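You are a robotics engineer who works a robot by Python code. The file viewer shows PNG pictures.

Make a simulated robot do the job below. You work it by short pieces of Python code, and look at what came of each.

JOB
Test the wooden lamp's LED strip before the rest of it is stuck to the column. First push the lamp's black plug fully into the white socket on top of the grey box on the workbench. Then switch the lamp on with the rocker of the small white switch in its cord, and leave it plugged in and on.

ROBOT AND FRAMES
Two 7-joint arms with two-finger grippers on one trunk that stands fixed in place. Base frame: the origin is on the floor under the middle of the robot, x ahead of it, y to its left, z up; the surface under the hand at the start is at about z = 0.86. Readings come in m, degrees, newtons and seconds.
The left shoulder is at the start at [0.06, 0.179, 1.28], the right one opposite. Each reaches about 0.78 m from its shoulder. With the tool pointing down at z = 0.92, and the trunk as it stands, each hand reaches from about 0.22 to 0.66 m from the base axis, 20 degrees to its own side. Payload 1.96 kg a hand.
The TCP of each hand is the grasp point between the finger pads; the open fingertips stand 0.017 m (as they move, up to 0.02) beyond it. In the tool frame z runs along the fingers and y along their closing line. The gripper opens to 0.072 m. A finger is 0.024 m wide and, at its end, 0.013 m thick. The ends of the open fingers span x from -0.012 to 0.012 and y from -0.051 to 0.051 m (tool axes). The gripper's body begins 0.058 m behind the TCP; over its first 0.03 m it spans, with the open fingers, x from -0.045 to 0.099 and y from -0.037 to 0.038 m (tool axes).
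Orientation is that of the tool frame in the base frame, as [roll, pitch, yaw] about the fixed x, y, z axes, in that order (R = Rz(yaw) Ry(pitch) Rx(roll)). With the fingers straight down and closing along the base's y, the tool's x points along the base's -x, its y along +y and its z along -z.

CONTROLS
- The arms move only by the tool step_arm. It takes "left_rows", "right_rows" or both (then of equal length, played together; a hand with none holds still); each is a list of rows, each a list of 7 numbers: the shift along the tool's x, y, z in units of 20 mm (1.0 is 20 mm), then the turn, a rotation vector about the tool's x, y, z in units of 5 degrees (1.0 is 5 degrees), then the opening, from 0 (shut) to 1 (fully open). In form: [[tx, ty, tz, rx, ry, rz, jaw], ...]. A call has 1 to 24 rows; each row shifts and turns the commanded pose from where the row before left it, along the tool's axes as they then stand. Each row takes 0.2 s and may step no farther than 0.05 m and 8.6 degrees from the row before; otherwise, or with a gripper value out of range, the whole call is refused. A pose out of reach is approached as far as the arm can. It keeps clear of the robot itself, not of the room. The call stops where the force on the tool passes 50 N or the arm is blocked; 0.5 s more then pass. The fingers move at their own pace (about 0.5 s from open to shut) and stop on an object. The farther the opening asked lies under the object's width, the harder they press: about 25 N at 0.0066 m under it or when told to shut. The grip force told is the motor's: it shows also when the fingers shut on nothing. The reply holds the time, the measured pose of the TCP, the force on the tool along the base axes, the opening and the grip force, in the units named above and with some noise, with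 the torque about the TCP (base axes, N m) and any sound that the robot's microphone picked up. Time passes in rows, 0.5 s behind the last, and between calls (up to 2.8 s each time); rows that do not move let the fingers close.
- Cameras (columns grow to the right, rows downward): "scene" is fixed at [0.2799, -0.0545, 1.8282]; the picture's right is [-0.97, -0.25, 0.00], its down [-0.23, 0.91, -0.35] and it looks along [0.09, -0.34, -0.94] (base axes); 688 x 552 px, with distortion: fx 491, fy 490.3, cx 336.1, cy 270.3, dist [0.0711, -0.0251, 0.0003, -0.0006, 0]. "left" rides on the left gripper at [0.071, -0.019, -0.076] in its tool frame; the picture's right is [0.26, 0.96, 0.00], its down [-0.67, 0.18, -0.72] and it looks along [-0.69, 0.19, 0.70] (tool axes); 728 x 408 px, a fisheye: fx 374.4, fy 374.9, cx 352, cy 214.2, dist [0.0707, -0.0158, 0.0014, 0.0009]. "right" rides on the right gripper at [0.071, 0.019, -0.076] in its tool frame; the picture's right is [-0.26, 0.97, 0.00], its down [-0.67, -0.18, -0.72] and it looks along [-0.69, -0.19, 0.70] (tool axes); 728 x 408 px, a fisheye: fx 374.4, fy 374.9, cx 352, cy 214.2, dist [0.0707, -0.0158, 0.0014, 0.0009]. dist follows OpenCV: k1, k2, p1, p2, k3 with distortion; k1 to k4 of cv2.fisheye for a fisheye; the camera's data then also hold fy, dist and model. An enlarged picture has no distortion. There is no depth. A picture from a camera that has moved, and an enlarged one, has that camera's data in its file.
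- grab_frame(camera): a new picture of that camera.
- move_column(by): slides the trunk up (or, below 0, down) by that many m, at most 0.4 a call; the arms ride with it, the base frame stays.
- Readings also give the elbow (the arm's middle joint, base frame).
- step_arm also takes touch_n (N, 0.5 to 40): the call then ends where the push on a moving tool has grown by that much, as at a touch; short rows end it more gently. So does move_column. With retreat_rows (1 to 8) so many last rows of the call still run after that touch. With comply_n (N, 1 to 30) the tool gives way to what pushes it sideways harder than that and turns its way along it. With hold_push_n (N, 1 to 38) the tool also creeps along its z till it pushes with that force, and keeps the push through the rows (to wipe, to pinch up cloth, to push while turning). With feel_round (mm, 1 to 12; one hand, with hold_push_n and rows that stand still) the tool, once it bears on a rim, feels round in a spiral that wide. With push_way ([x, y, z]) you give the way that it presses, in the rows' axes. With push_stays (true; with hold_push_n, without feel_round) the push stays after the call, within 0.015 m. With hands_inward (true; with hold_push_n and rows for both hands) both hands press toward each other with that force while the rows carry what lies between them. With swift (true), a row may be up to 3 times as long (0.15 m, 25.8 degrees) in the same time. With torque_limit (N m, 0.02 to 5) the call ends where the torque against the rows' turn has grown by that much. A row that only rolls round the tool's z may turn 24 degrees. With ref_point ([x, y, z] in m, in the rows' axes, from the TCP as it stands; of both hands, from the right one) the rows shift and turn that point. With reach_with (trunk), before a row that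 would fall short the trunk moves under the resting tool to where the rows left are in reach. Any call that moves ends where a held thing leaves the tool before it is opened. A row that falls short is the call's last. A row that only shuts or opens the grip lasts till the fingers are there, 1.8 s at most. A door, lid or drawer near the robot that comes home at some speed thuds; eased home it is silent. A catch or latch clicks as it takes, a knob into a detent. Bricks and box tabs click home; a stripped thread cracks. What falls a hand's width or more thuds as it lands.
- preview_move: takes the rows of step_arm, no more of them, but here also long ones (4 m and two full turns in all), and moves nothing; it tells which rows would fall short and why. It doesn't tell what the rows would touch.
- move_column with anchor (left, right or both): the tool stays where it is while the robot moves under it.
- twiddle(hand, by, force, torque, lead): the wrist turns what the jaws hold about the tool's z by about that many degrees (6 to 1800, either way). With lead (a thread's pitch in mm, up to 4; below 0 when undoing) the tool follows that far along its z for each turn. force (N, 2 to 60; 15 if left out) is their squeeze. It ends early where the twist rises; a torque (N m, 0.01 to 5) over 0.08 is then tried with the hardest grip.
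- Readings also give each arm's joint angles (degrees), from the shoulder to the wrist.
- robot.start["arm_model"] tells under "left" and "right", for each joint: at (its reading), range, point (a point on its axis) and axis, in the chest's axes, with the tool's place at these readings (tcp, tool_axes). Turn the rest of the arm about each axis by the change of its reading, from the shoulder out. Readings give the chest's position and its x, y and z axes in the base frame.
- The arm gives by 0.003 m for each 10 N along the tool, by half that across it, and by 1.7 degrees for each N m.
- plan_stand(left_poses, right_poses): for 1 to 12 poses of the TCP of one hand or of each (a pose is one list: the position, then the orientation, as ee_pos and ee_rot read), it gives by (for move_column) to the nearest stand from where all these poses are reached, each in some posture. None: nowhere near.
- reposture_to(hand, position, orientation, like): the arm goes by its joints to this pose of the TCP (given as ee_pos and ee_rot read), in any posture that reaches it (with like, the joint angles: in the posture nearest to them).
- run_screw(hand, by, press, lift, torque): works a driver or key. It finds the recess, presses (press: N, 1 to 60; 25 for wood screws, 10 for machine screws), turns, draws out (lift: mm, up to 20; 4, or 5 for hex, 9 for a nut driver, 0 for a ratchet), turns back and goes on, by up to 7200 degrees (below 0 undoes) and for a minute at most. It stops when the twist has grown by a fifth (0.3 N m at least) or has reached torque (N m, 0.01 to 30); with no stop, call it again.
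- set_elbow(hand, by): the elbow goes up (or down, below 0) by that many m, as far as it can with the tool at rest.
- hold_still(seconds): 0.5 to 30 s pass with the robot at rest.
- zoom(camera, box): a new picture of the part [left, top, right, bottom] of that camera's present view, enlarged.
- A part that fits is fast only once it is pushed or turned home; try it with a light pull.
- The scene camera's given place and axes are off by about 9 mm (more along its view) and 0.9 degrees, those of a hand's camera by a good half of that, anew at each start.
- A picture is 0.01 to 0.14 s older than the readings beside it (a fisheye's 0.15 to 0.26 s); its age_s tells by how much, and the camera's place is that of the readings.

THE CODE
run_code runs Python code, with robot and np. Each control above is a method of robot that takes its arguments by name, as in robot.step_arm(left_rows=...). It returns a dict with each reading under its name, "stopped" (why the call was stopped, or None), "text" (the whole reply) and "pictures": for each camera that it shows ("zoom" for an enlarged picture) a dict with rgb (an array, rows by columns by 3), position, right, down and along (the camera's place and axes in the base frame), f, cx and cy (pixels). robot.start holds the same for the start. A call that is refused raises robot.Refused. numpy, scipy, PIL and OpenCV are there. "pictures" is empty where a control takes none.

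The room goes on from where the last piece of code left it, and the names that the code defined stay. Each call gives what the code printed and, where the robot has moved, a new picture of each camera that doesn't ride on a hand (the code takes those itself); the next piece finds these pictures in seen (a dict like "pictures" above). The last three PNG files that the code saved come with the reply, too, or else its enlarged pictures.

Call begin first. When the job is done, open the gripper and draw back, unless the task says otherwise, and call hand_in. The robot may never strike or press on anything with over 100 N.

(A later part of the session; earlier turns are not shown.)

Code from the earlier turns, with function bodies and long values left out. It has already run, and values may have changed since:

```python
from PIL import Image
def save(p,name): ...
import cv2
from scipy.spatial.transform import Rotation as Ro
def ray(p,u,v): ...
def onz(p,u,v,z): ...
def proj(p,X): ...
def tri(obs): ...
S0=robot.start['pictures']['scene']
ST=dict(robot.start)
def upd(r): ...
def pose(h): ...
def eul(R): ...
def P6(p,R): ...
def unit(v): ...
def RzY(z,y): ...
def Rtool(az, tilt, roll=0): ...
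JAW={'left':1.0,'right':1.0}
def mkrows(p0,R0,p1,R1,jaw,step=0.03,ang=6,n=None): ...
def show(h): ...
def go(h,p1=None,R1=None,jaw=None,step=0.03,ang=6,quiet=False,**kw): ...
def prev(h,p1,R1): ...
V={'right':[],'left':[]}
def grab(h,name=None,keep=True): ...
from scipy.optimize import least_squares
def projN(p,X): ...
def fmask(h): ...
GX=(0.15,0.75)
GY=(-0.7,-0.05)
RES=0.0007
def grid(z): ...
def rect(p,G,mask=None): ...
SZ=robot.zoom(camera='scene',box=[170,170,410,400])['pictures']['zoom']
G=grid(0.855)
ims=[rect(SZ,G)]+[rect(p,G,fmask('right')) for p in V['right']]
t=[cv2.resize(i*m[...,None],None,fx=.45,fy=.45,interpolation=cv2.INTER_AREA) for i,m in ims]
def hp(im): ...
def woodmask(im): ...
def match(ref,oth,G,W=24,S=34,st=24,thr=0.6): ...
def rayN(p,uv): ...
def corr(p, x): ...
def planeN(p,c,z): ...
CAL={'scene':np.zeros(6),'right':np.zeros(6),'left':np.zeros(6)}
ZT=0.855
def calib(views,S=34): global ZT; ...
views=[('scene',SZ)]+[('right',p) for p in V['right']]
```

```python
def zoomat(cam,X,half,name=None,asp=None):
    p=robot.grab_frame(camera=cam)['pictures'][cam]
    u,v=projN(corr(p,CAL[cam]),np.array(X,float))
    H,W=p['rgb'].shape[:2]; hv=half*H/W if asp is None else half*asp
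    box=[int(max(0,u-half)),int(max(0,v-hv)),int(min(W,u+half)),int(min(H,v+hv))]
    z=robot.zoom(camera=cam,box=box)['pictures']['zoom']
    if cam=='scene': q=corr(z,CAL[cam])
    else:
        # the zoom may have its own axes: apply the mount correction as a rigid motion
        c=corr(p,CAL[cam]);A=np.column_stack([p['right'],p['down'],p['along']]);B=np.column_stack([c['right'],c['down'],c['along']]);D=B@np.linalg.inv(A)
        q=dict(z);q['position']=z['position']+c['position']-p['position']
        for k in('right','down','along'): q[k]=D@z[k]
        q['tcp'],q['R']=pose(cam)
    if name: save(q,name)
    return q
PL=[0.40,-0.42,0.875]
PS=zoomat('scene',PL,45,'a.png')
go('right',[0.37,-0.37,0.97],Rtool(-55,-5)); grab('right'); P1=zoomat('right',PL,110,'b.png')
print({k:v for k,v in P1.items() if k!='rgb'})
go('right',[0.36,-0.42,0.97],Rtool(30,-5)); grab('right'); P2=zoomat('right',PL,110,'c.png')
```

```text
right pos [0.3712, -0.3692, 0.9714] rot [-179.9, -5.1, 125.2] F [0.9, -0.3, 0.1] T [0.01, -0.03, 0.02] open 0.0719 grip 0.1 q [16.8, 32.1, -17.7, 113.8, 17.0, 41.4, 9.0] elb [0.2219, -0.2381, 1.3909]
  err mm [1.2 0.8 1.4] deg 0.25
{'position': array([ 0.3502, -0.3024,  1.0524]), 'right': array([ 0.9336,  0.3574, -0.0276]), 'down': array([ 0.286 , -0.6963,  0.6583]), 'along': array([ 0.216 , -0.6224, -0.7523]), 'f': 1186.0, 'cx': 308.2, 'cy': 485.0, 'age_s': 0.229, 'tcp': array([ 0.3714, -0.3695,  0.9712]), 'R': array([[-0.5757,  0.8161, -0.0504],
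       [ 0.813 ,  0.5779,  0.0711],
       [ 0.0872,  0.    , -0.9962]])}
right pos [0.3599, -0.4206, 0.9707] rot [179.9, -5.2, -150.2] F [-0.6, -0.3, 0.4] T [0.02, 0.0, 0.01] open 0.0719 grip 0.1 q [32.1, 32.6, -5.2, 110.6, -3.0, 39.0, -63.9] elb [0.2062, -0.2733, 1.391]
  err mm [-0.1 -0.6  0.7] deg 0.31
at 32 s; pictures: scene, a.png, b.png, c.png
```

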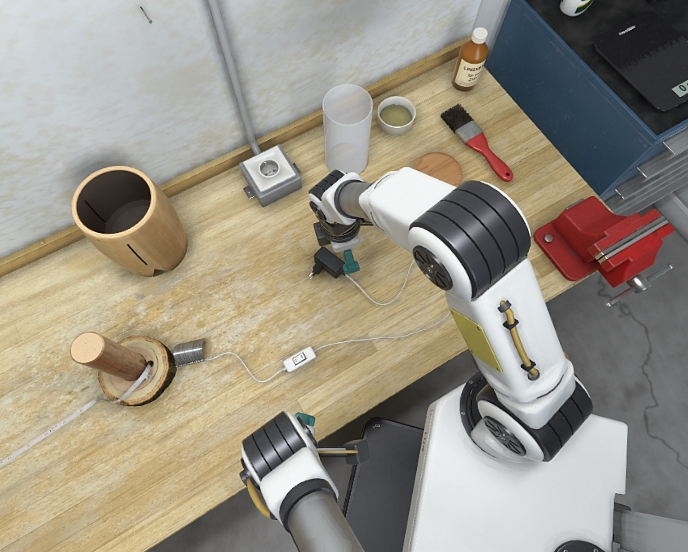

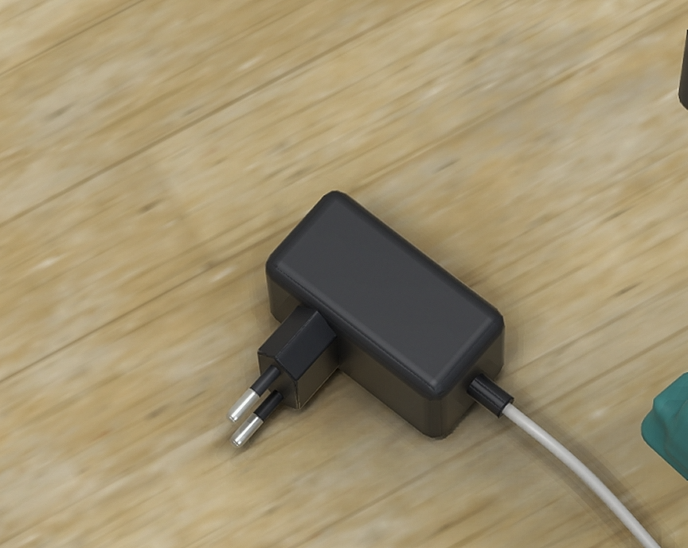

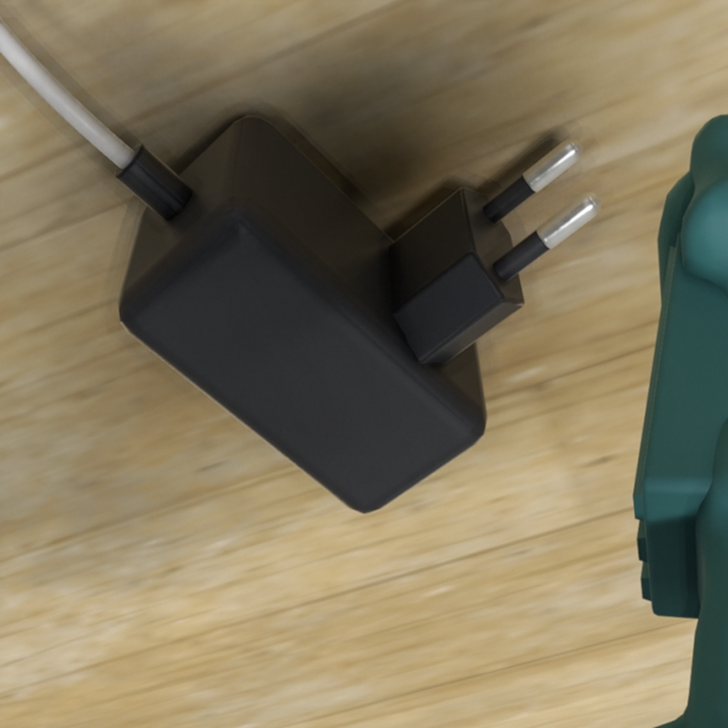

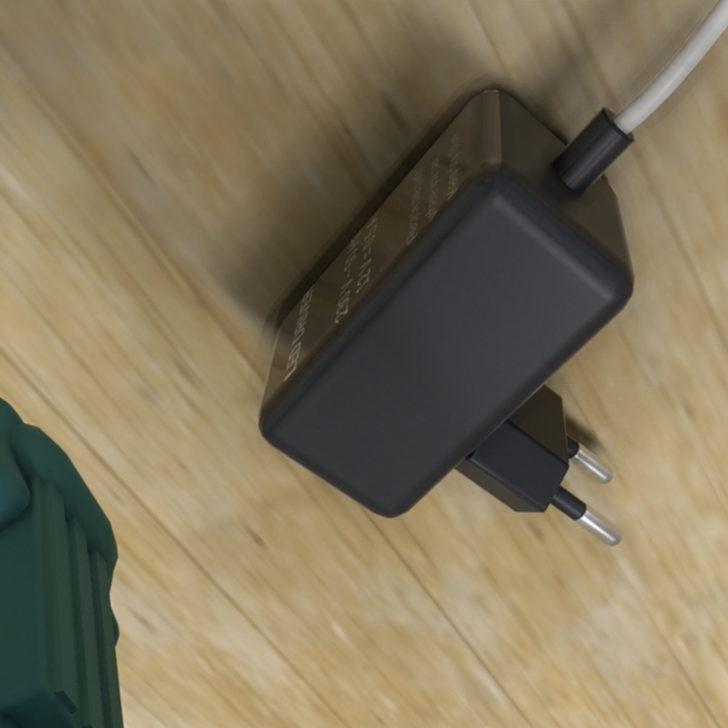

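```python
up=tri([(PS,232,418),(P1,595,202),(P2,617,541)]);lo=tri([(PS,236,443),(P1,575,149),(P2,609,479)])
sr=tri([(PS,507,408),(P1,130,162),(P2,620,124)])
rid1=tri([(PS,258,352),(P1,524,302),(P2,545,512)])
print(up,lo,sr,rid1,sep='\n')
print(tri([(PS,254,392),(P1,541,239),(P2,583,515)]),tri([(PS,260,417),(P1,528,183),(P2,576,452)]))
# plug frame: origin = centre of neck root on the pin face; axes l (to the cord), w, p (pins)
def plugmodel(L1=0.015,L2=0.045,T=0.028,Wd=0.04,NK=0.018,PN=0.019):
    E=[]
    for a in(-L1,L2):
        for b in(-Wd/2,Wd/2): E.append(([a,b,0],[a,b,-T]))
    for a in(-L1,L2):
        for c in(0,-T): E.append(([a,-Wd/2,c],[a,Wd/2,c]))
    for b in(-Wd/2,Wd/2):
        for c in(0,-T): E.append(([-L1,b,c],[L2,b,c]))
    hx=[(0,.01765),(.00685,.011),(.00685,-.011),(0,-.01765),(-.00685,-.011),(-.00685,.011)]
    for i in range(6):
        a,b=hx[i];c,d=hx[(i+1)%6];E.append(([a,b,NK],[c,d,NK]));E.append(([a,b,0],[a,b,NK]))
    for b in(-.0095,.0095):E.append(([0,b,NK],[0,b,NK+PN]))
    E.append(([L2,0,-T/2],[L2+.013,0,-T/2]))
    return np.array(E,float)
def overlay(p,E,o,R,name=None,col=(255,0,0),im=None):
    im=np.ascontiguousarray(p['rgb'].copy()) if im is None else im
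    uv=projN(p,E@R.T+o)
    for a,b in uv: cv2.line(im,tuple((a*16).astype(int).tolist()),tuple((b*16).astype(int).tolist()),col,1,cv2.LINE_AA,4)
    if name: Image.fromarray(im).save(name)
    return im
```

```text
(array([ 0.417 , -0.3693,  0.8854]), [0.0001, 0.0013, 0.0013])
(array([ 0.4167, -0.3693,  0.8667]), [0.0002, 0.0014, 0.0013])
(array([ 0.3481, -0.3947,  0.8747]), [0.0002, 0.0019, 0.0017])
(array([ 0.4134, -0.3865,  0.8895]), [0.0016, 0.0018, 0.0034])
(array([ 0.4128, -0.3777,  0.8857]), [0.0004, 0.001, 0.0014]) (array([ 0.4124, -0.3778,  0.8667]), [0.0001, 0.0013, 0.0013])
at 32 s; pictures: none, as the robot has not moved
```

```python
def plugR(azp):
    a=np.radians(azp);p=np.array([np.cos(a),np.sin(a),0]);l=np.array([-np.sin(a),np.cos(a),0]);return np.column_stack([l,np.cross(p,l),p])
# heading from top-face edges
for P,a,b in [(PS,(345,196),(500,313)),(P1,(125,325),(350,508)),(P2,(268,400),(480,178)),(P2,(410,508),(625,305))]:
    A=onz(P,*a,0.895);B=onz(P,*b,0.895);d=B-A;print(A,B,np.degrees(np.arctan2(d[1],d[0]))%180)
Rp=plugR(62.5);op=np.array([0.4168,-0.3693,0.876])-0.037*Rp[:,2];print(op,Rp)
E=plugmodel(0.016,0.044,0.028,0.042)
for P,n in[(PS,'a.png'),(P1,'b.png'),(P2,'c.png')]: overlay(P,E,op,Rp,n)
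```

```text
[ 0.4035 -0.4347  0.895 ] [ 0.355  -0.4126  0.895 ] 155.54264388746728
[ 0.3565 -0.4123  0.895 ] [ 0.4043 -0.435   0.895 ] 154.60331465954494
[ 0.3965 -0.4365  0.895 ] [ 0.3522 -0.4145  0.895 ] 153.53521196320602
[ 0.4114 -0.4093  0.895 ] [ 0.365  -0.3882  0.895 ] 155.4856945744177
[ 0.3997 -0.4021  0.876 ] [[-0.887   0.      0.4617]
 [ 0.4617 -0.      0.887 ]
 [ 0.      1.      0.    ]]
at 32 s; pictures: a.png, b.png, c.png
```

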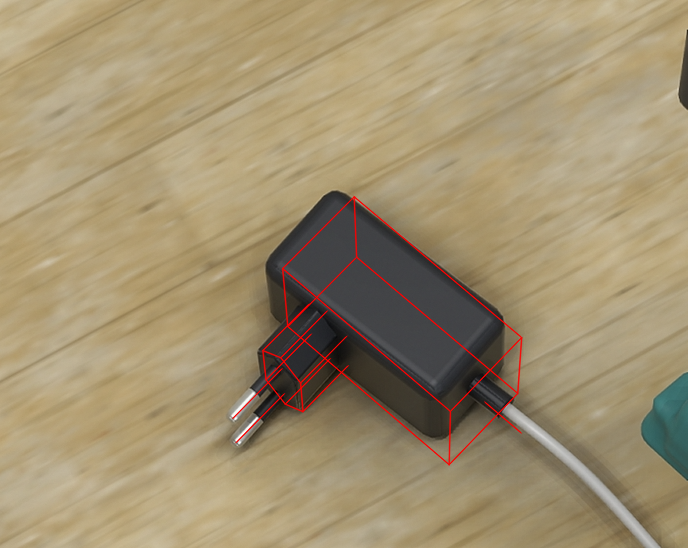

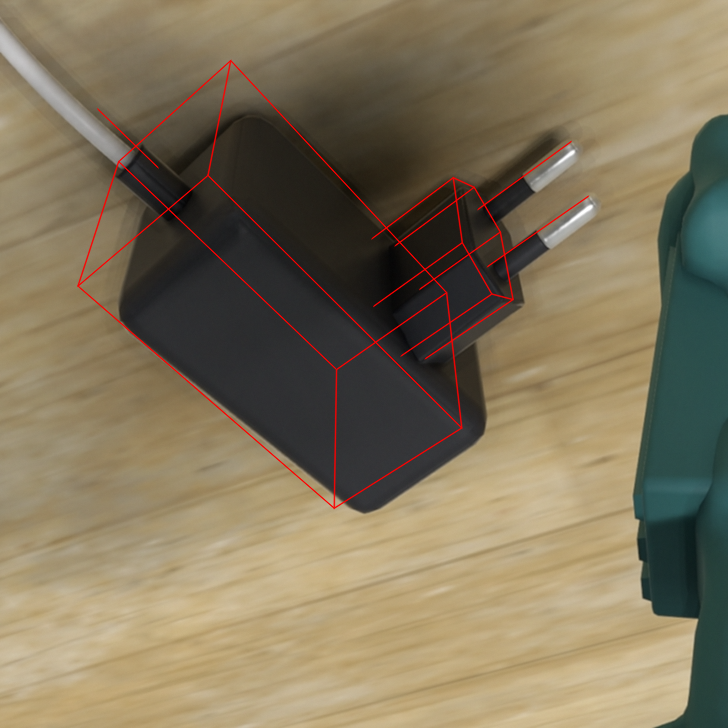

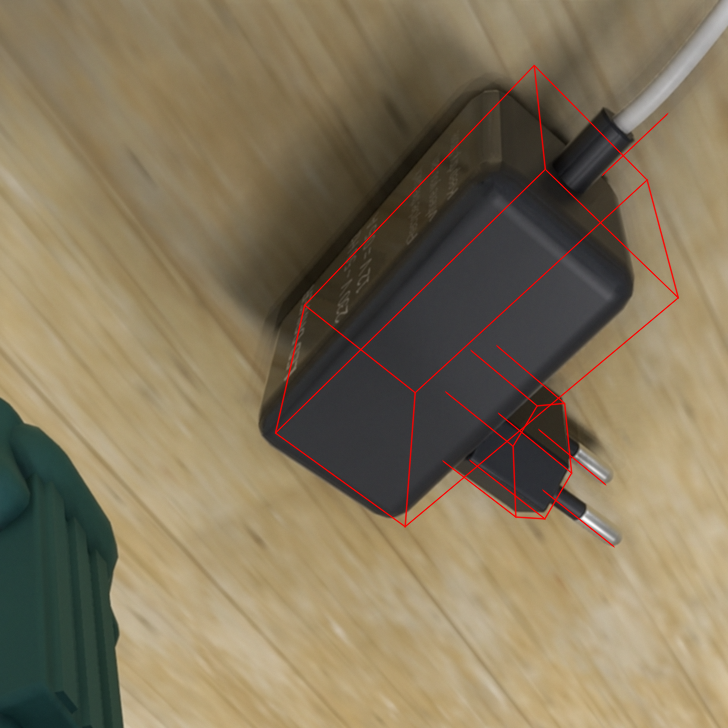

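```python
Rp=plugR(64.5);op=np.array([0.4168,-0.3693,0.876])-0.037*Rp[:,2];print(op)
E=plugmodel(0.020,0.040,0.028,0.042)
ims=[overlay(P,E,op,Rp) for P in (PS,P1,P2)]
Image.fromarray(np.hstack([cv2.resize(i,(int(i.shape[1]*600/i.shape[0]),600)) for i in ims])).save('a.png')
SK=[0.57,-0.59,0.905]
KS=zoomat('scene',SK,45,'b.png')
go('right',[0.43,-0.50,1.02],Rtool(-32,10)); grab('right'); K1=zoomat('right',SK,70,'c.png')
```

```text
[ 0.4009 -0.4027  0.876 ]
right pos [0.4279, -0.4988, 1.019] rot [180.0, 10.3, 147.9] F [0.8, 0.1, -0.9] T [0.01, 0.02, -0.02] open 0.0719 grip 0.0 q [30.7, 37.4, -14.3, 92.4, 15.5, 41.6, -20.0] elb [0.2185, -0.2824, 1.3747]
  err mm [-2.1  1.2 -1. ] deg 0.32
at 35 s; pictures: scene, a.png, b.png, c.png
```

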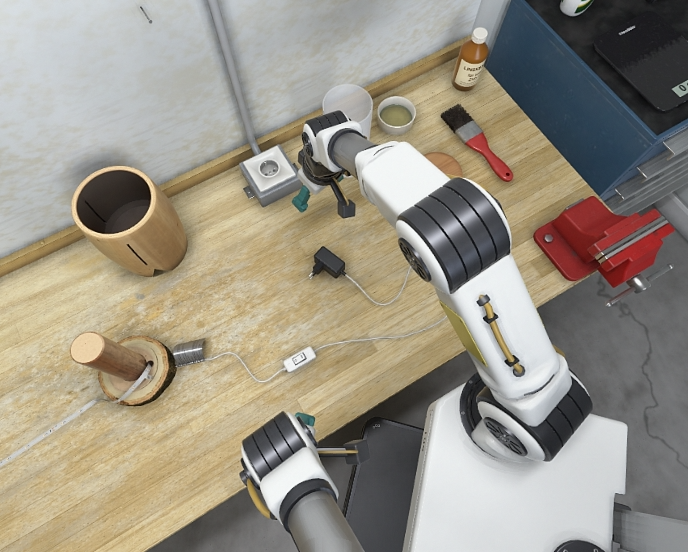

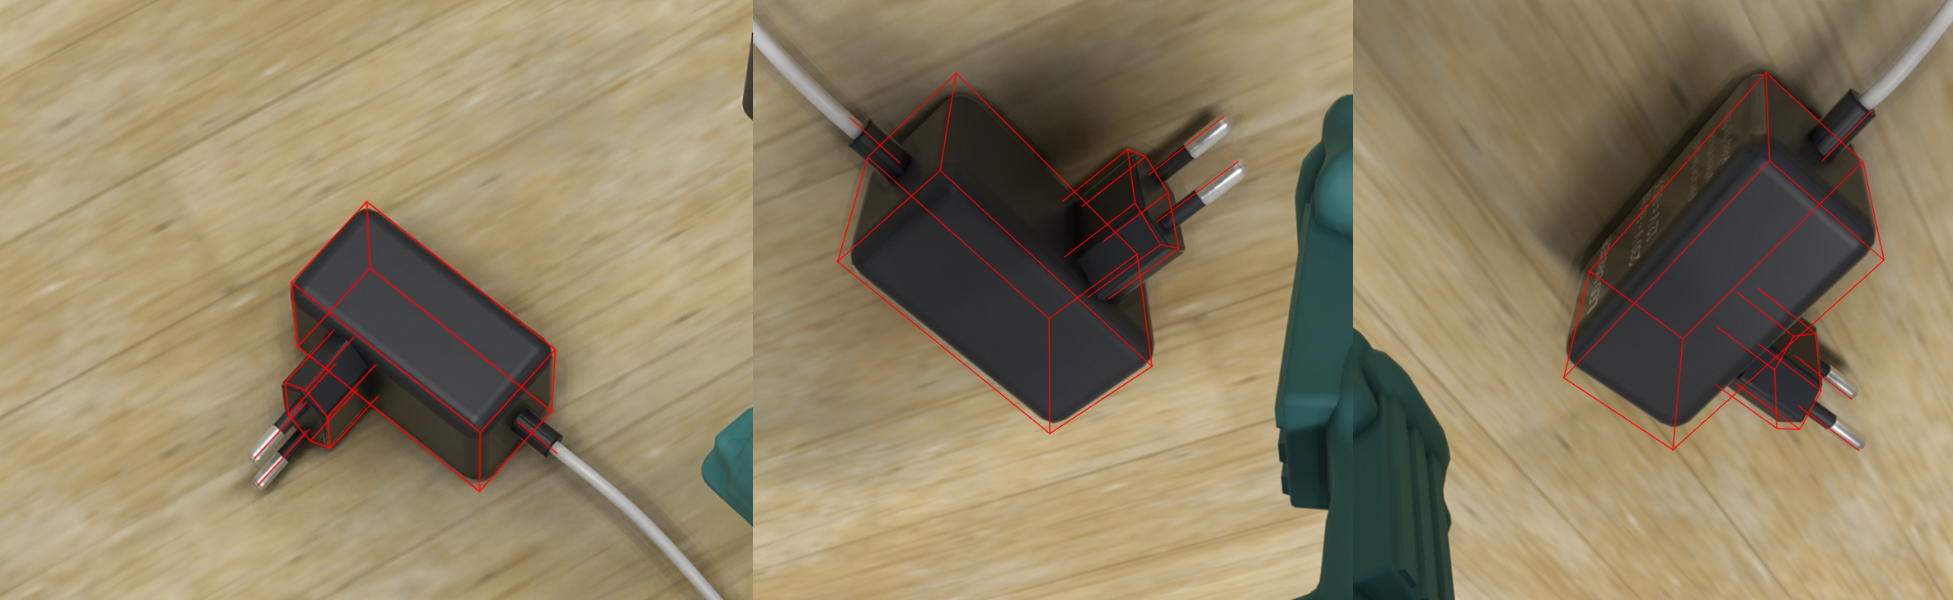

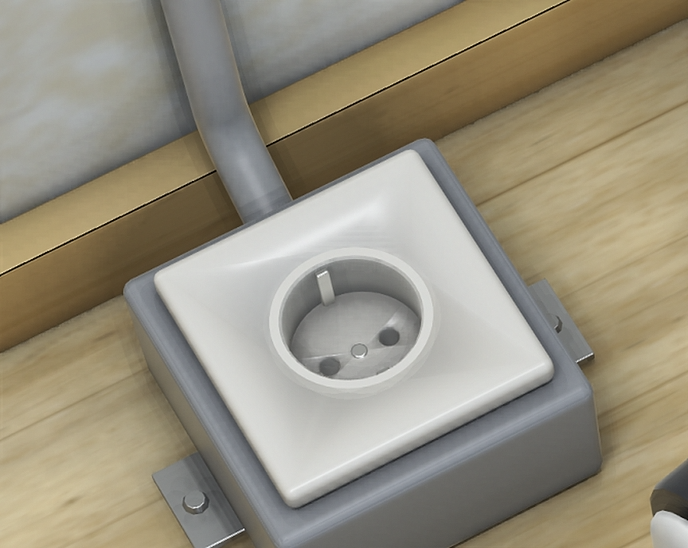

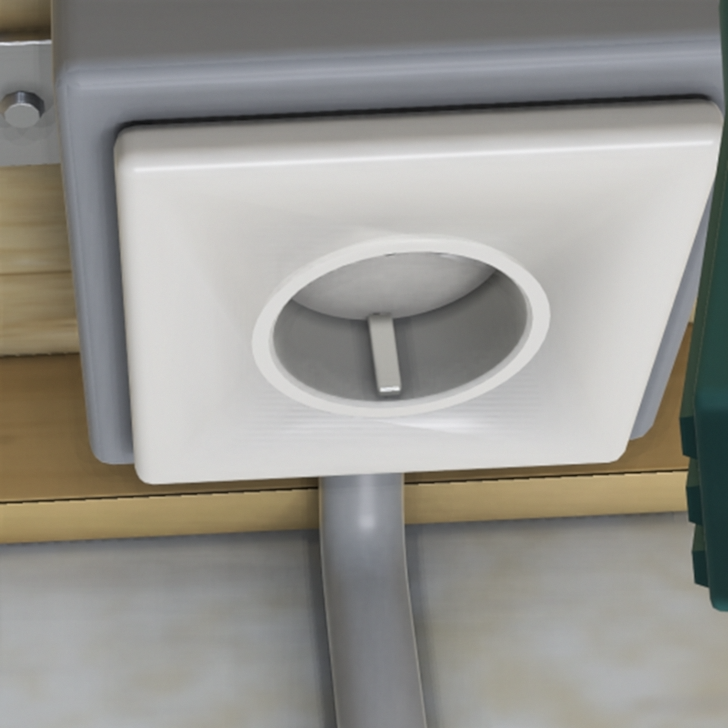

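```python
print('rim',tri([(KS,351,320),(K1,401,328)]))
print('clip',tri([(KS,323,274),(K1,390,388)]))
print('bolt',tri([(KS,553,322),(K1,21,109)]))
for z in (.905,.91,.915):
    print(z,'rim',onz(KS,351,320,z),onz(K1,401,328,z))
zr=.913
c=[onz(KS,*uv,zr-.005) for uv in [(152,272),(417,146),(557,372),(290,507)]]
print(np.array(c)); 
for i in range(4):
    d=c[(i+1)%4]-c[i];print(np.linalg.norm(d),np.degrees(np.arctan2(d[1],d[0])))
h1=onz(KS,329,366,zr-.0175);h2=onz(KS,389,336,zr-.0175);print(h1,h2,onz(KS,360,351,zr-.017),np.linalg.norm(h1-h2),np.degrees(np.arctan2(*(h1-h2)[1::-1])))
a=onz(K1,132,170,zr-.005);b=onz(K1,715,140,zr-.005);print(a,b,np.degrees(np.arctan2(*(b-a)[1::-1])))
SC=corr(S0,CAL['scene'])
for n,(u,v,z) in dict(sw=(299,358,.87),lamp=(135,372,.87),cyl=(347,160,.855),cyltop=(347,104,1.0),vase=(150,243,.855),e1=(150,550,.855),e2=(580,283,.855),w1=(0,275,.855),w2=(455,55,.855),coaster=(437,174,.865),vise=(560,240,.86)).items():
    print(n,onz(SC,u,v,z))
```

```text
rim (array([ 0.5628, -0.5754,  0.9085]), [0.0004, 0.0004])
clip (array([ 0.5752, -0.5882,  0.9076]), [0.0003, 0.0003])
bolt (array([ 0.5197, -0.6157,  0.8623]), [0.0004, 0.0004])
0.905 rim [ 0.5639 -0.577   0.905 ] [ 0.5669 -0.5789  0.905 ]
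0.91 rim [ 0.5624 -0.5741  0.91  ] [ 0.5612 -0.5748  0.91  ]
0.915 rim [ 0.5608 -0.5712  0.915 ] [ 0.5555 -0.5707  0.915 ]
[[ 0.6217 -0.5759  0.908 ]
 [ 0.5621 -0.635   0.908 ]
 [ 0.5026 -0.5739  0.908 ]
 [ 0.5613 -0.5142  0.908 ]]
0.08398220396362956 -135.1951540583008
0.08529270413831759 134.2240421420798
0.08370711420063873 45.52070081411627
0.08633610168742017 -45.582036480581316
[ 0.5683 -0.5665  0.8955] [ 0.5549 -0.5802  0.8955] [ 0.5612 -0.5731  0.896 ] 0.019192853996379503 45.57961824382966
[ 0.5072 -0.5768  0.908 ] [ 0.5628 -0.5199  0.908 ] 45.7058434548999
sw [ 0.3923 -0.2081  0.87  ]
lamp [ 0.6822 -0.1064  0.87  ]
cyl [ 0.4148 -0.6722  0.855 ]
cyltop [ 0.4272 -0.7056  1.    ]
vase [ 0.7653 -0.3655  0.855 ]
e1 [0.5446 0.1591 0.855 ]
e2 [-0.118  -0.5065  0.855 ]
w1 [ 1.0237 -0.2231  0.855 ]
w2 [ 0.2315 -1.0302  0.855 ]
coaster [ 0.2111 -0.6813  0.865 ]
vise [-0.0679 -0.5906  0.86  ]
at 35 s; pictures: none, as the robot has not moved
```

```python
SOCK=np.array([0.5628,-0.5754,0.9085])
go('right',[0.39,-0.41,1.0],Rtool(-25.5,0))
def jaw(h,v,n=2):
    JAW[h]=v;r=upd(robot.step_arm(**{h+'_rows':[[0,0,0,0,0,0,v]]*n}));show(h);return r
def toolrect(p,h,x0):
    c=corr(p,CAL[h]);ys=np.arange(-.06,.06,.00025);zs=np.arange(-.07,.03,.00025)
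    Y,Z=np.meshgrid(ys,zs);T=np.stack([np.full_like(Y,x0),Y,Z],-1)@p['R'].T+p['tcp']
    uv=projN(c,T).astype(np.float32);im=cv2.remap(p['rgb'],uv[...,0],uv[...,1],cv2.INTER_CUBIC)
    for k in range(0,481,40): cv2.line(im,(k,0),(k,400),(255,0,0) if k==240 else (255,255,255),1)
    for k in range(0,401,40): cv2.line(im,(0,k),(480,k),(255,0,0) if k==280 else (255,255,255),1)
    return im
ims=[];raw=[]
for v in (1.0,0.58,0.39,0.19):
    jaw('right',v);p=grab('right',keep=False);ims.append(toolrect(p,'right',0.010));raw.append(p['rgb'])
Image.fromarray(np.vstack([np.hstack(ims[:2]),np.hstack(ims[2:])])).save('a.png')
Image.fromarray(np.vstack([np.hstack(raw[:2]),np.hstack(raw[2:])])).save('b.png')
```

```text
right pos [0.3901, -0.4103, 1.0004] rot [179.7, 0.2, 154.6] F [0.8, -0.7, 0.4] T [0.01, 0.05, 0.03] open 0.0719 grip 0.2 q [23.4, 30.6, -13.9, 107.4, 10.7, 43.0, -17.7] elb [0.2098, -0.2536, 1.3957]
  err mm [ 0.1 -0.3  0.4] deg 0.37
right pos [0.3919, -0.4109, 1.0011] rot [179.6, 0.1, 154.5] F [0.2, -0.3, 0.4] T [-0.01, -0.01, -0.01] open 0.0719 grip 0.1 q [23.3, 30.6, -13.8, 107.3, 10.7, 43.1, -17.6] elb [0.2075, -0.2522, 1.3938]
right pos [0.3917, -0.4113, 1.0008] rot [179.6, 0.0, 154.5] F [0.6, -0.9, 0.2] T [-0.02, -0.01, -0.01] open 0.0422 grip 0.1 q [23.4, 30.7, -13.8, 107.2, 10.7, 43.2, -17.7] elb [0.2075, -0.2522, 1.3938]
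right pos [0.3926, -0.411, 1.0006] rot [179.6, 0.0, 154.6] F [-0.4, -0.5, 0.4] T [-0.03, -0.01, 0.0] open 0.0279 grip 0.0 q [23.4, 30.8, -13.8, 107.2, 10.8, 43.3, -17.8] elb [0.2095, -0.2559, 1.396]
right pos [0.3914, -0.4102, 1.0008] rot [179.6, -0.1, 154.6] F [0.3, -0.7, -0.1] T [0.0, 0.01, -0.01] open 0.014 grip 0.0 q [23.3, 30.7, -13.8, 107.1, 10.7, 43.5, -17.7] elb [0.2106, -0.2514, 1.3966]
at 42 s; pictures: scene, a.png, b.png
```

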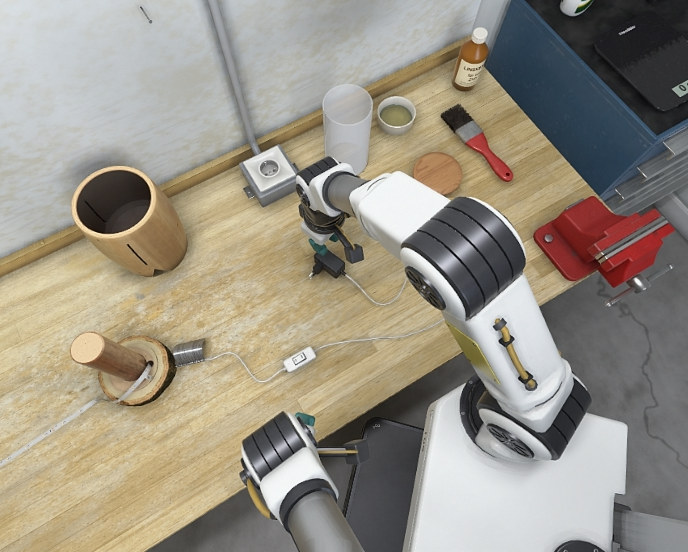

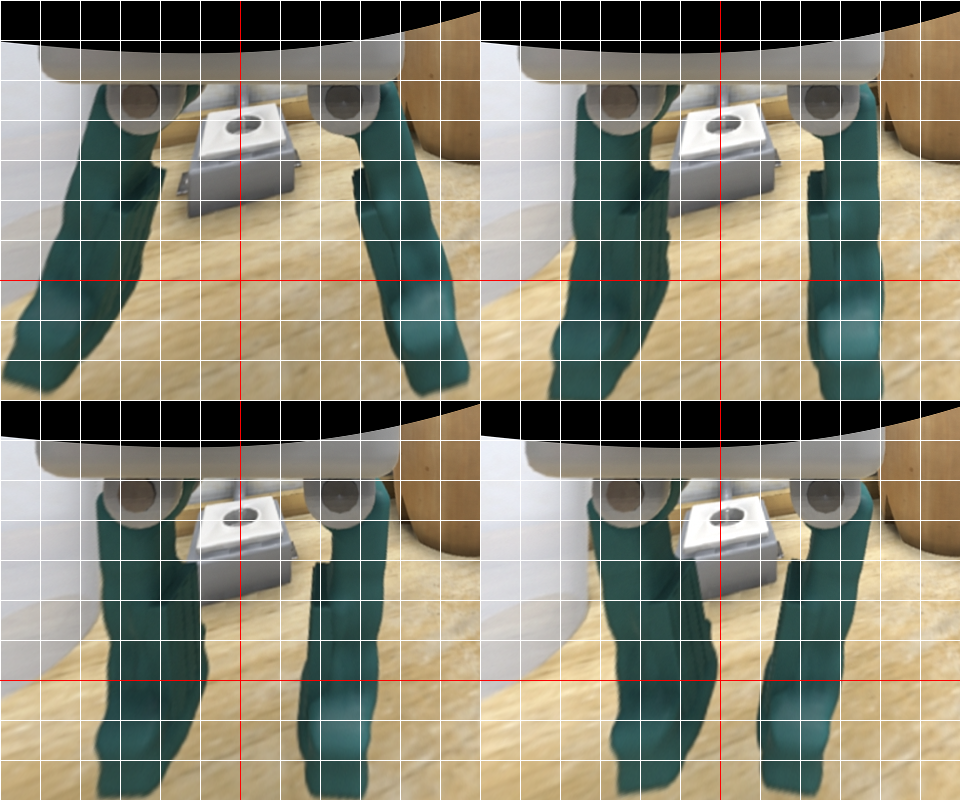

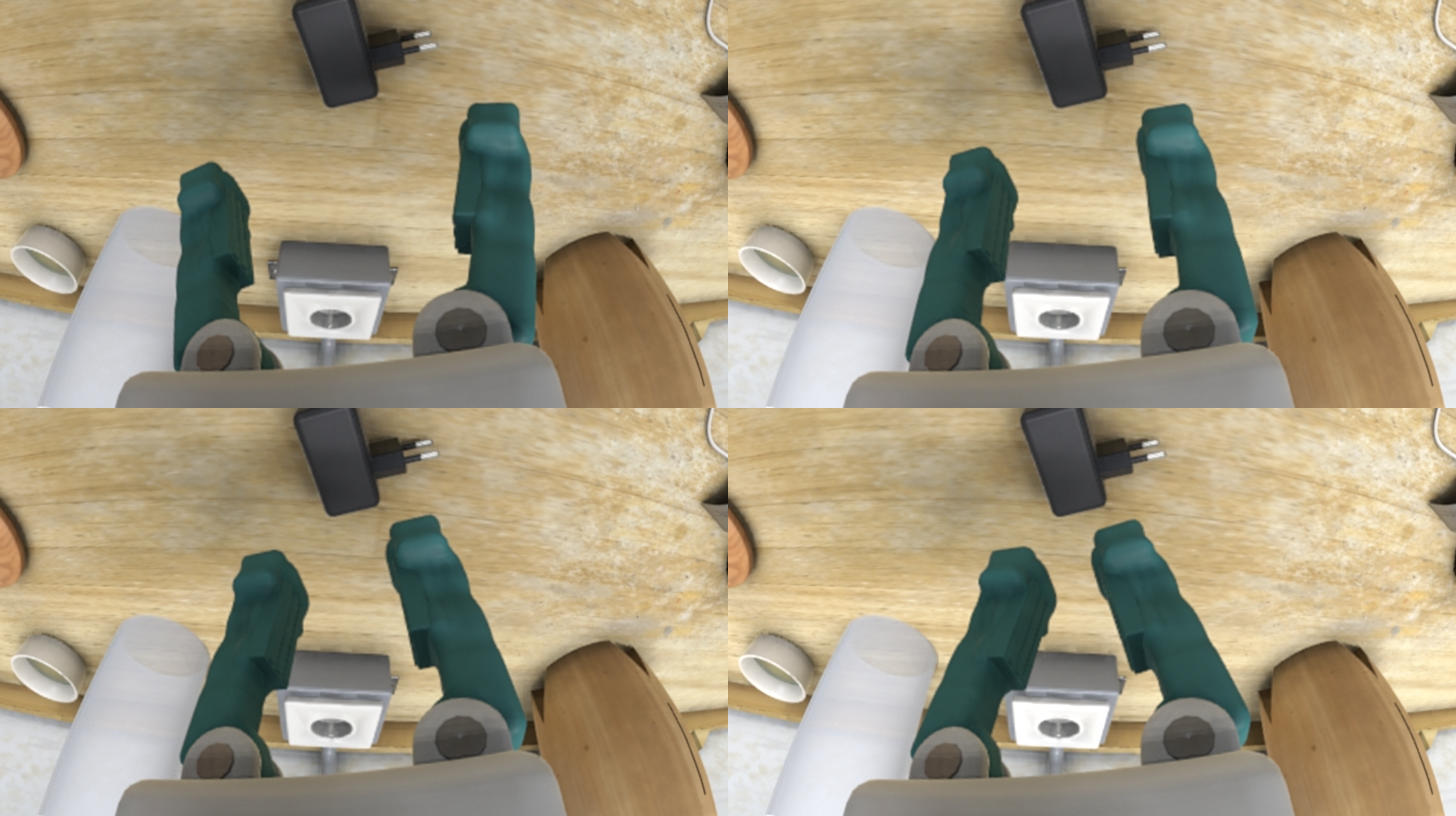

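```python
jaw('right',0.72)
def rot(ax,deg): return Ro.from_rotvec(unit(ax)*np.radians(deg)).as_matrix()
# plug axes: columns l,w(up when lying),p
def Rleft_of(Rp,c):  # left tool on the neck
    l,w,p=Rp.T; c=np.radians(c); return RzY(-w*np.cos(c)-p*np.sin(c),-l)
def Rright_of(Rp,a):
    l,w,p=Rp.T; a=np.radians(a); return RzY(p*np.cos(a)-l*np.sin(a),-w)
Rq=plugR(120);oq=np.array([0.445,-0.30,0.876])
print(Rq, Rleft_of(Rq,20), eul(Rleft_of(Rq,20)),eul(Rtool(-60,20)))
Rh=rot(Rq[:,0],65)@Rq; print(Rh)
Rs=np.column_stack([[-np.cos(np.radians(-44.4)),-np.sin(np.radians(-44.4)),0],[0,0,0],[0,0,-1]]);Rs[:,1]=np.cross(Rs[:,2],Rs[:,0]);print(Rs,eul(Rright_of(Rs,42)),eul(Rtool(-44.4,42)))
for c in (10,15,20,25):
    print(c,robot.plan_stand(left_poses=[P6(oq+0.014*Rq[:,2]+[0,0,dz],Rleft_of(Rq,c)) for dz in(0,0.06)])['text'])
for a in (30,35,38,42,45):
    print(a,robot.plan_stand(right_poses=[P6(SOCK+[0,0,dz],Rright_of(Rs,a)) for dz in(0.015,0.08)])['text'])
```

```text
right pos [0.3912, -0.4105, 1.0006] rot [179.6, -0.1, 154.4] F [-0.2, -0.5, -0.3] T [-0.01, 0.01, -0.01] open 0.0519 grip 0.0 q [23.4, 30.8, -13.8, 107.1, 10.8, 43.5, -17.7] elb [0.2095, -0.2522, 1.394]
[[-0.866  0.    -0.5  ]
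 [-0.5    0.     0.866]
 [ 0.     1.     0.   ]] [[-0.4698  0.866   0.171 ]
 [ 0.8138  0.5    -0.2962]
 [-0.342  -0.     -0.9397]] [np.float64(-179.99999999999997), np.float64(20.000000000000014), np.float64(119.99999999999999)] [np.float64(180.0), np.float64(20.000000000000004), np.float64(120.00000000000001)]
[[-0.866  -0.4532 -0.2113]
 [-0.5     0.7849  0.366 ]
 [ 0.      0.4226 -0.9063]]
[[-0.7145  0.6997  0.    ]
 [ 0.6997  0.7145  0.    ]
 [ 0.      0.     -1.    ]] [np.float64(180.0), np.float64(-42.00000000000001), np.float64(-44.4)] [np.float64(180.0), np.float64(42.00000000000001), np.float64(135.60000000000002)]
10 by: None
15 by: -0.1
20 by: -0.1
25 by: -0.1
30 by: 0.0
35 by: 0.0
38 by: -0.1
42 by: -0.1
45 by: -0.1
at 43 s; pictures: scene
```

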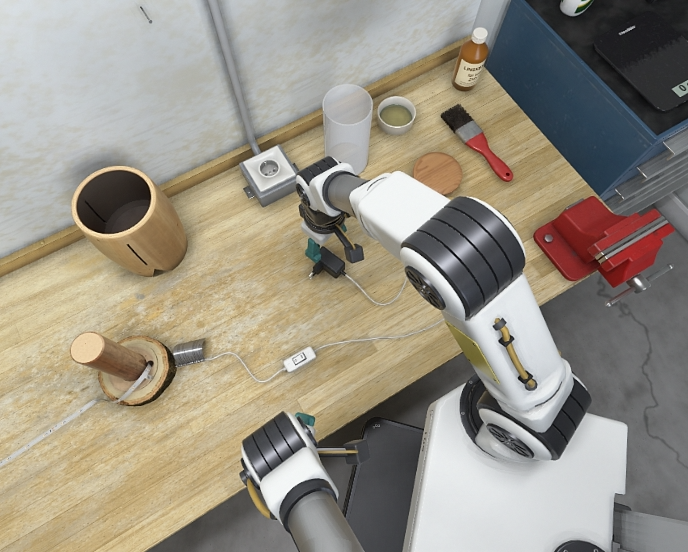

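```python
def Rright_of(Rp,a):
    l,w,p=Rp.T; a=np.radians(a); return RzY(p*np.cos(a)-l*np.sin(a),w)
Z=corr(robot.zoom(camera='scene',box=[340,320,520,464])['pictures']['zoom'],CAL['scene']);save(Z,'a.png')
s2=dict(SC);s2['position']=SC['position']+np.array([0,0,0.099])
print(tri([(SC,446,397),(s2,431,403)]))
for u,v in [(150,550),(580,283)]:
    X=onz(SC,u,v,.855);print(X,(X[0]-X[1])/2**.5)
```

```text
(array([ 0.1622, -0.1619,  1.1608]), [0.0013, 0.0013])
[0.5446 0.1591 0.855 ] 0.27258587544617674
[-0.118  -0.5065  0.855 ] 0.2747631263419716
at 43 s; pictures: a.png
```

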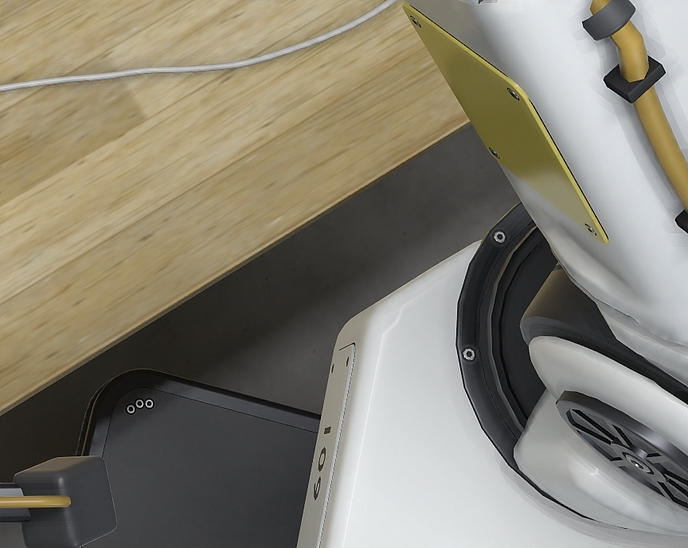

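```python
gA=op+0.024*Rp[:,0]-0.014*Rp[:,2];gA[2]=0.882;print(gA)
RA=Rtool(-25.5,0)
go('right',gA+[0,0,0.05],RA)
p=grab('right');c=corr(p,CAL['right']);overlay(c,E,op,Rp,'a.png')
```

```text
[ 0.3732 -0.405   0.882 ]
right pos [0.3721, -0.405, 0.9337] rot [179.9, 0.0, 154.5] F [0.6, 0.6, -0.6] T [0.01, 0.01, 0.01] open 0.0519 grip 0.2 q [26.0, 38.3, -11.2, 111.2, 13.4, 31.6, -20.9] elb [0.2312, -0.2679, 1.3717]
  err mm [-1.0819 -0.0004  1.7   ] deg 0.1
at 44 s; pictures: scene, a.png
```

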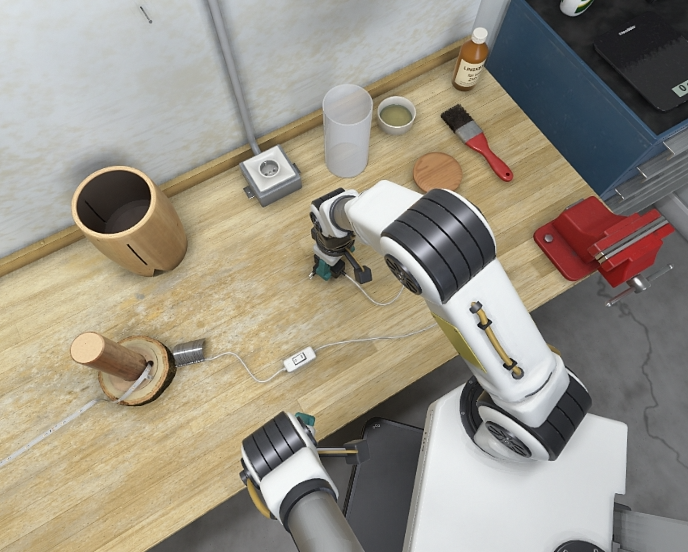

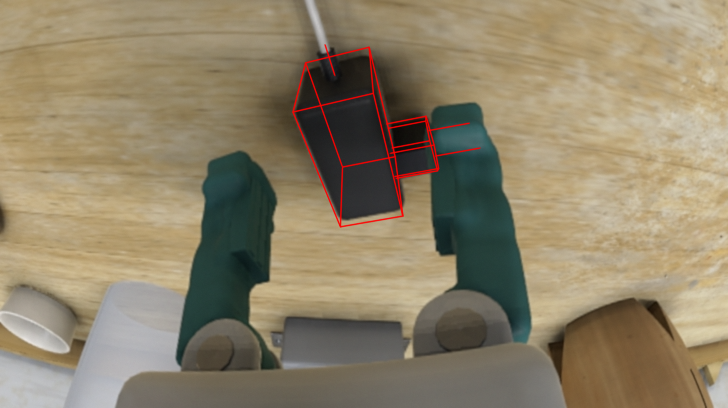

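```python
r=go('right',gA,RA,step=0.01,touch_n=4)
p=grab('right','a.png',keep=False)
if not r['stopped']:
    jaw('right',0.42);jaw('right',0.0,3);p=grab('right','b.png',keep=False);show('right')
```

```text
right pos [0.3743, -0.4062, 0.8796] rot [-179.7, 0.2, 154.6] F [-0.7, 0.4, -0.1] T [0.03, -0.01, -0.02] open 0.0519 grip 0.0 q [27.8, 47.5, -8.9, 108.0, 15.0, 25.3, -22.0] elb [0.2548, -0.288, 1.3369]
  err mm [ 1.1181 -1.2004 -2.4   ] deg 0.37
right pos [0.3722, -0.4057, 0.8806] rot [-179.7, 0.2, 154.5] F [-1.3, -0.1, 1.5] T [0.02, 0.0, 0.0] open 0.032 grip 3.9 q [27.8, 47.4, -8.9, 108.2, 15.0, 25.2, -22.0] elb [0.2548, -0.288, 1.3369]
right pos [0.3724, -0.4043, 0.8792] rot [-179.9, 0.1, 154.5] F [0.7, 0.5, 0.7] T [-0.01, -0.02, 0.06] open 0.032 grip 23.2 q [27.8, 47.4, -8.8, 108.0, 15.0, 25.4, -22.0] elb [0.2548, -0.288, 1.3369]
right pos [0.3724, -0.4043, 0.8792] rot [-179.9, 0.1, 154.5] F [-0.3, 0.8, -0.7] T [0.02, 0.03, 0.04] open 0.032 grip 23.0 q [27.8, 47.4, -8.8, 108.0, 15.0, 25.4, -22.0] elb [0.2548, -0.288, 1.3369]
at 50 s; pictures: scene, a.png, b.png
```

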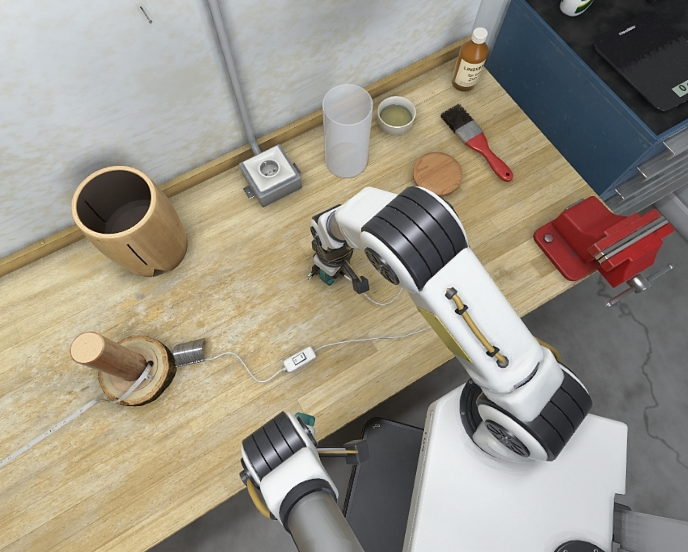

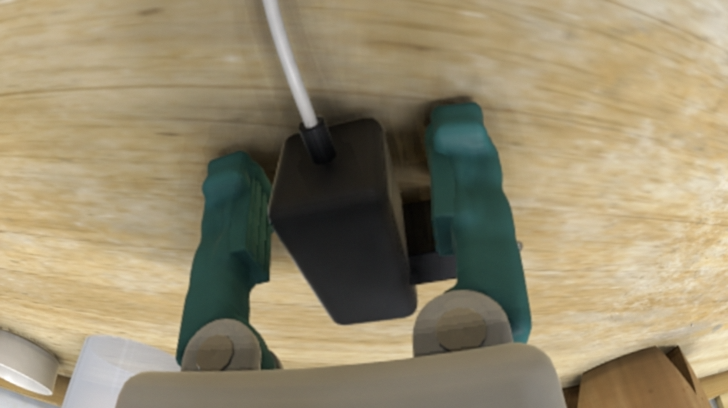

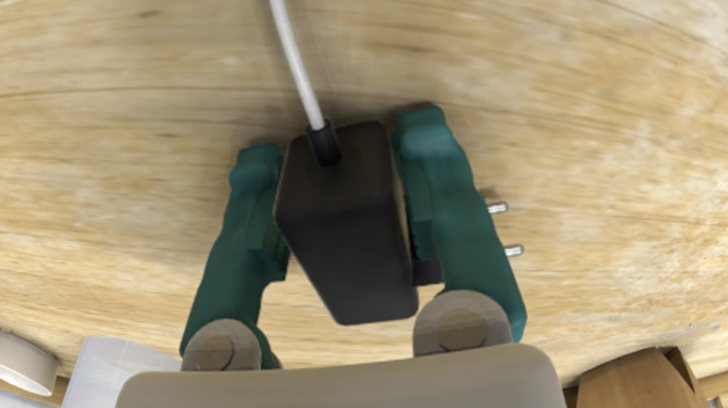

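```python
def meas(h,n=6):
    P=[];Rr=[];F=[]
    for i in range(n):
        upd(robot.step_arm(**{h+'_rows':[[0,0,0,0,0,0,JAW[h]]]}));p,R=pose(h);P.append(p);Rr.append(R);F.append(ST[h+'_wrist_force'])
    p=np.mean(P,0);R=Ro.from_matrix(Rr).mean().as_matrix()
    ST[h+'_ee_pos']=list(map(float,p.round(5)));ST[h+'_ee_rot']=[round(float(x),3) for x in eul(R)]
    print(h,'mean',p,'sd mm',np.std(P,0)*1000,'rot',ST[h+'_ee_rot'],'F',np.mean(F,0))
    return p,R
pg,_=meas('right')
go('right',pg+[0,0,0.03],RA,step=0.01)
gq=oq+0.024*Rq[:,0]-0.014*Rq[:,2];gq[2]=pg[2]
go('right',gq+[0,0,0.03],Rtool(30,0),step=0.01,ang=4)
p=grab('right','a.png',keep=False)
```

```text
right mean [ 0.3724 -0.4043  0.8792] sd mm [0. 0. 0.] rot [-179.9, 0.1, 154.5] F [-0.15    0.1333  0.1333]
right pos [0.3742, -0.4055, 0.9103] rot [-179.8, 0.1, 154.4] F [-0.6, 0.5, -0.9] T [0.01, 0.02, 0.0] open 0.032 grip 23.5 q [26.8, 42.4, -10.2, 109.7, 14.0, 28.9, -21.2] elb [0.2413, -0.277, 1.3565]
  err mm [ 1.8 -1.2  1.1] deg 0.25
right pos [0.4305, -0.3237, 0.907] rot [179.8, 0.0, -149.9] F [0.1, 0.3, -0.4] T [0.0, 0.05, 0.03] open 0.032 grip 23.0 q [23.1, 43.5, 1.9, 106.7, -2.5, 29.9, -49.6] elb [0.2551, -0.2586, 1.3529]
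  err mm [-0.7154  0.4244 -2.2   ] deg 0.22
at 57 s; pictures: scene, a.png
```

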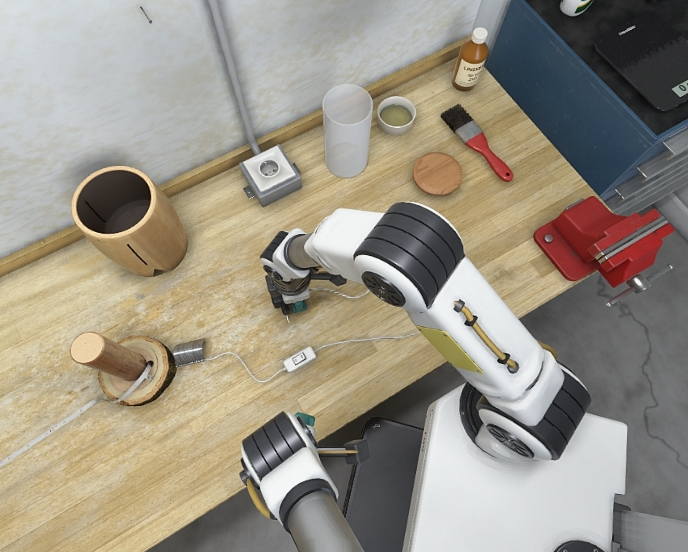

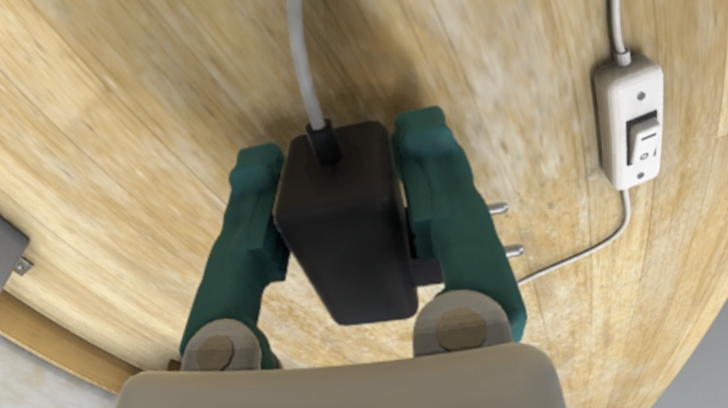

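```python
r=go('right',gq-[0,0,0.003],Rtool(30,0),step=0.004,touch_n=2.5)
print(r['text'][:300])
```

```text
STOPPED stopped in row 8 (right hand): the force on the tool changed by as much as was asked; the commanded pose now lies on the row's line, as far along as the tool got
right pos [0.4307, -0.3229, 0.8803] rot [-179.8, 0.2, -149.9] F [1.3, -0.3, 1.2] T [0.03, 0.04, -0.04] open 0.032 grip 23.2 q [22.7, 48.3, 1.7, 105.1, -2.8, 26.3, -49.2] elb [0.262, -0.2648, 1.334]
  err mm [-0.5154  1.2244  4.1   ] deg 0.3
time_s: 59.0
left_ee_pos: [0.3378, -0.0496, 1.076]
left_ee_rot: [179.9, 0.0, -180.0]
left_wrist_force: [-0.2, 0.2, 0.9]
left_torque: [0.05, -0.01, -0.03]
left_opening: 0.072
left_grasp_force: 0.1
left_joint angles: [-37.5, 12.4, 2.1, 116.6, -0.6, 51.1, 40.0]
left_elbow: [0.1317, 0.1208, 1.439]
right
at 59 s; pictures: scene
```

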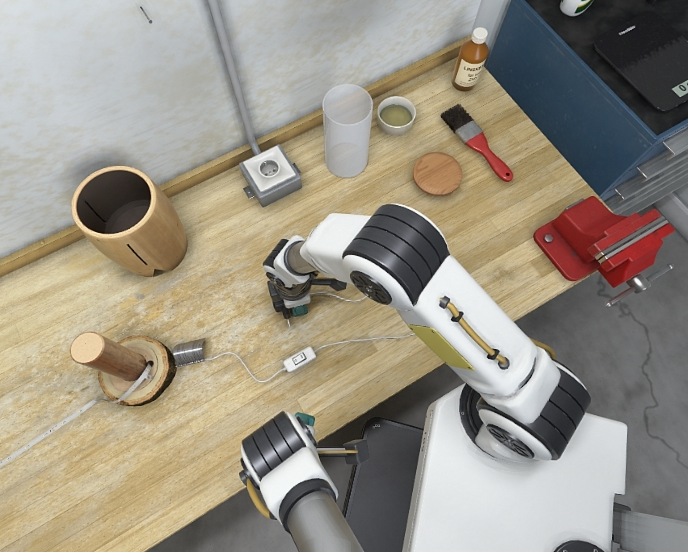

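```python
jaw('right',0.5);jaw('right',0.72)
p0,R0_=pose('right')
go('right',p0+[0,0,0.08],R0_,step=0.015)
go('right',[0.38,-0.37,1.0],Rtool(30,0))
Q1=zoomat('right',oq,100)
go('right',[0.33,-0.47,1.10],Rtool(10,15))
QS=zoomat('scene',oq,45)
E=plugmodel(0.020,0.040,0.028,0.042)
overlay(QS,E,oq,Rq,'a.png');overlay(Q1,E,oq,Rq,'b.png');
```

```text
right pos [0.4308, -0.3228, 0.8804] rot [-179.9, 0.2, -149.9] F [0.9, 0.9, 0.2] T [0.0, 0.01, 0.04] open 0.0358 grip 0.0 q [22.8, 48.3, 1.7, 105.0, -2.8, 26.5, -49.2] elb [0.2659, -0.2641, 1.3344]
right pos [0.4305, -0.3229, 0.8802] rot [179.9, 0.1, -149.9] F [-0.2, 0.1, -0.1] T [0.0, 0.0, 0.02] open 0.0521 grip 0.0 q [22.8, 48.3, 1.7, 104.9, -2.8, 26.5, -49.3] elb [0.2701, -0.2621, 1.3301]
right pos [0.4305, -0.323, 0.961] rot [-179.9, 0.1, -150.0] F [-0.6, -0.7, 0.2] T [0.01, 0.01, 0.01] open 0.0521 grip 0.2 q [23.6, 34.6, 2.6, 108.9, -2.4, 36.2, -49.6] elb [0.2268, -0.2512, 1.3843]
  err mm [ 0.  -0.1  0.8] deg 0.22
right pos [0.3806, -0.3715, 0.9998] rot [180.0, 0.1, -149.8] F [1.0, 0.0, -0.2] T [0.05, 0.0, 0.01] open 0.0521 grip 0.1 q [33.1, 25.3, 2.2, 115.3, -1.2, 39.2, -60.2] elb [0.1833, -0.2557, 1.4086]
  err mm [ 0.6 -1.5 -0.2] deg 0.22
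right pos [0.3315, -0.4689, 1.0999] rot [-179.9, 14.9, -169.9] F [0.5, 0.1, 0.8] T [-0.01, 0.03, 0.01] open 0.0521 grip 0.0 q [52.5, 13.2, -0.6, 111.8, 17.8, 49.2, -74.2] elb [0.1189, -0.2581, 1.435]
  err mm [ 1.5  1.1 -0.1] deg 0.16
at 65 s; pictures: scene, a.png, b.png
```

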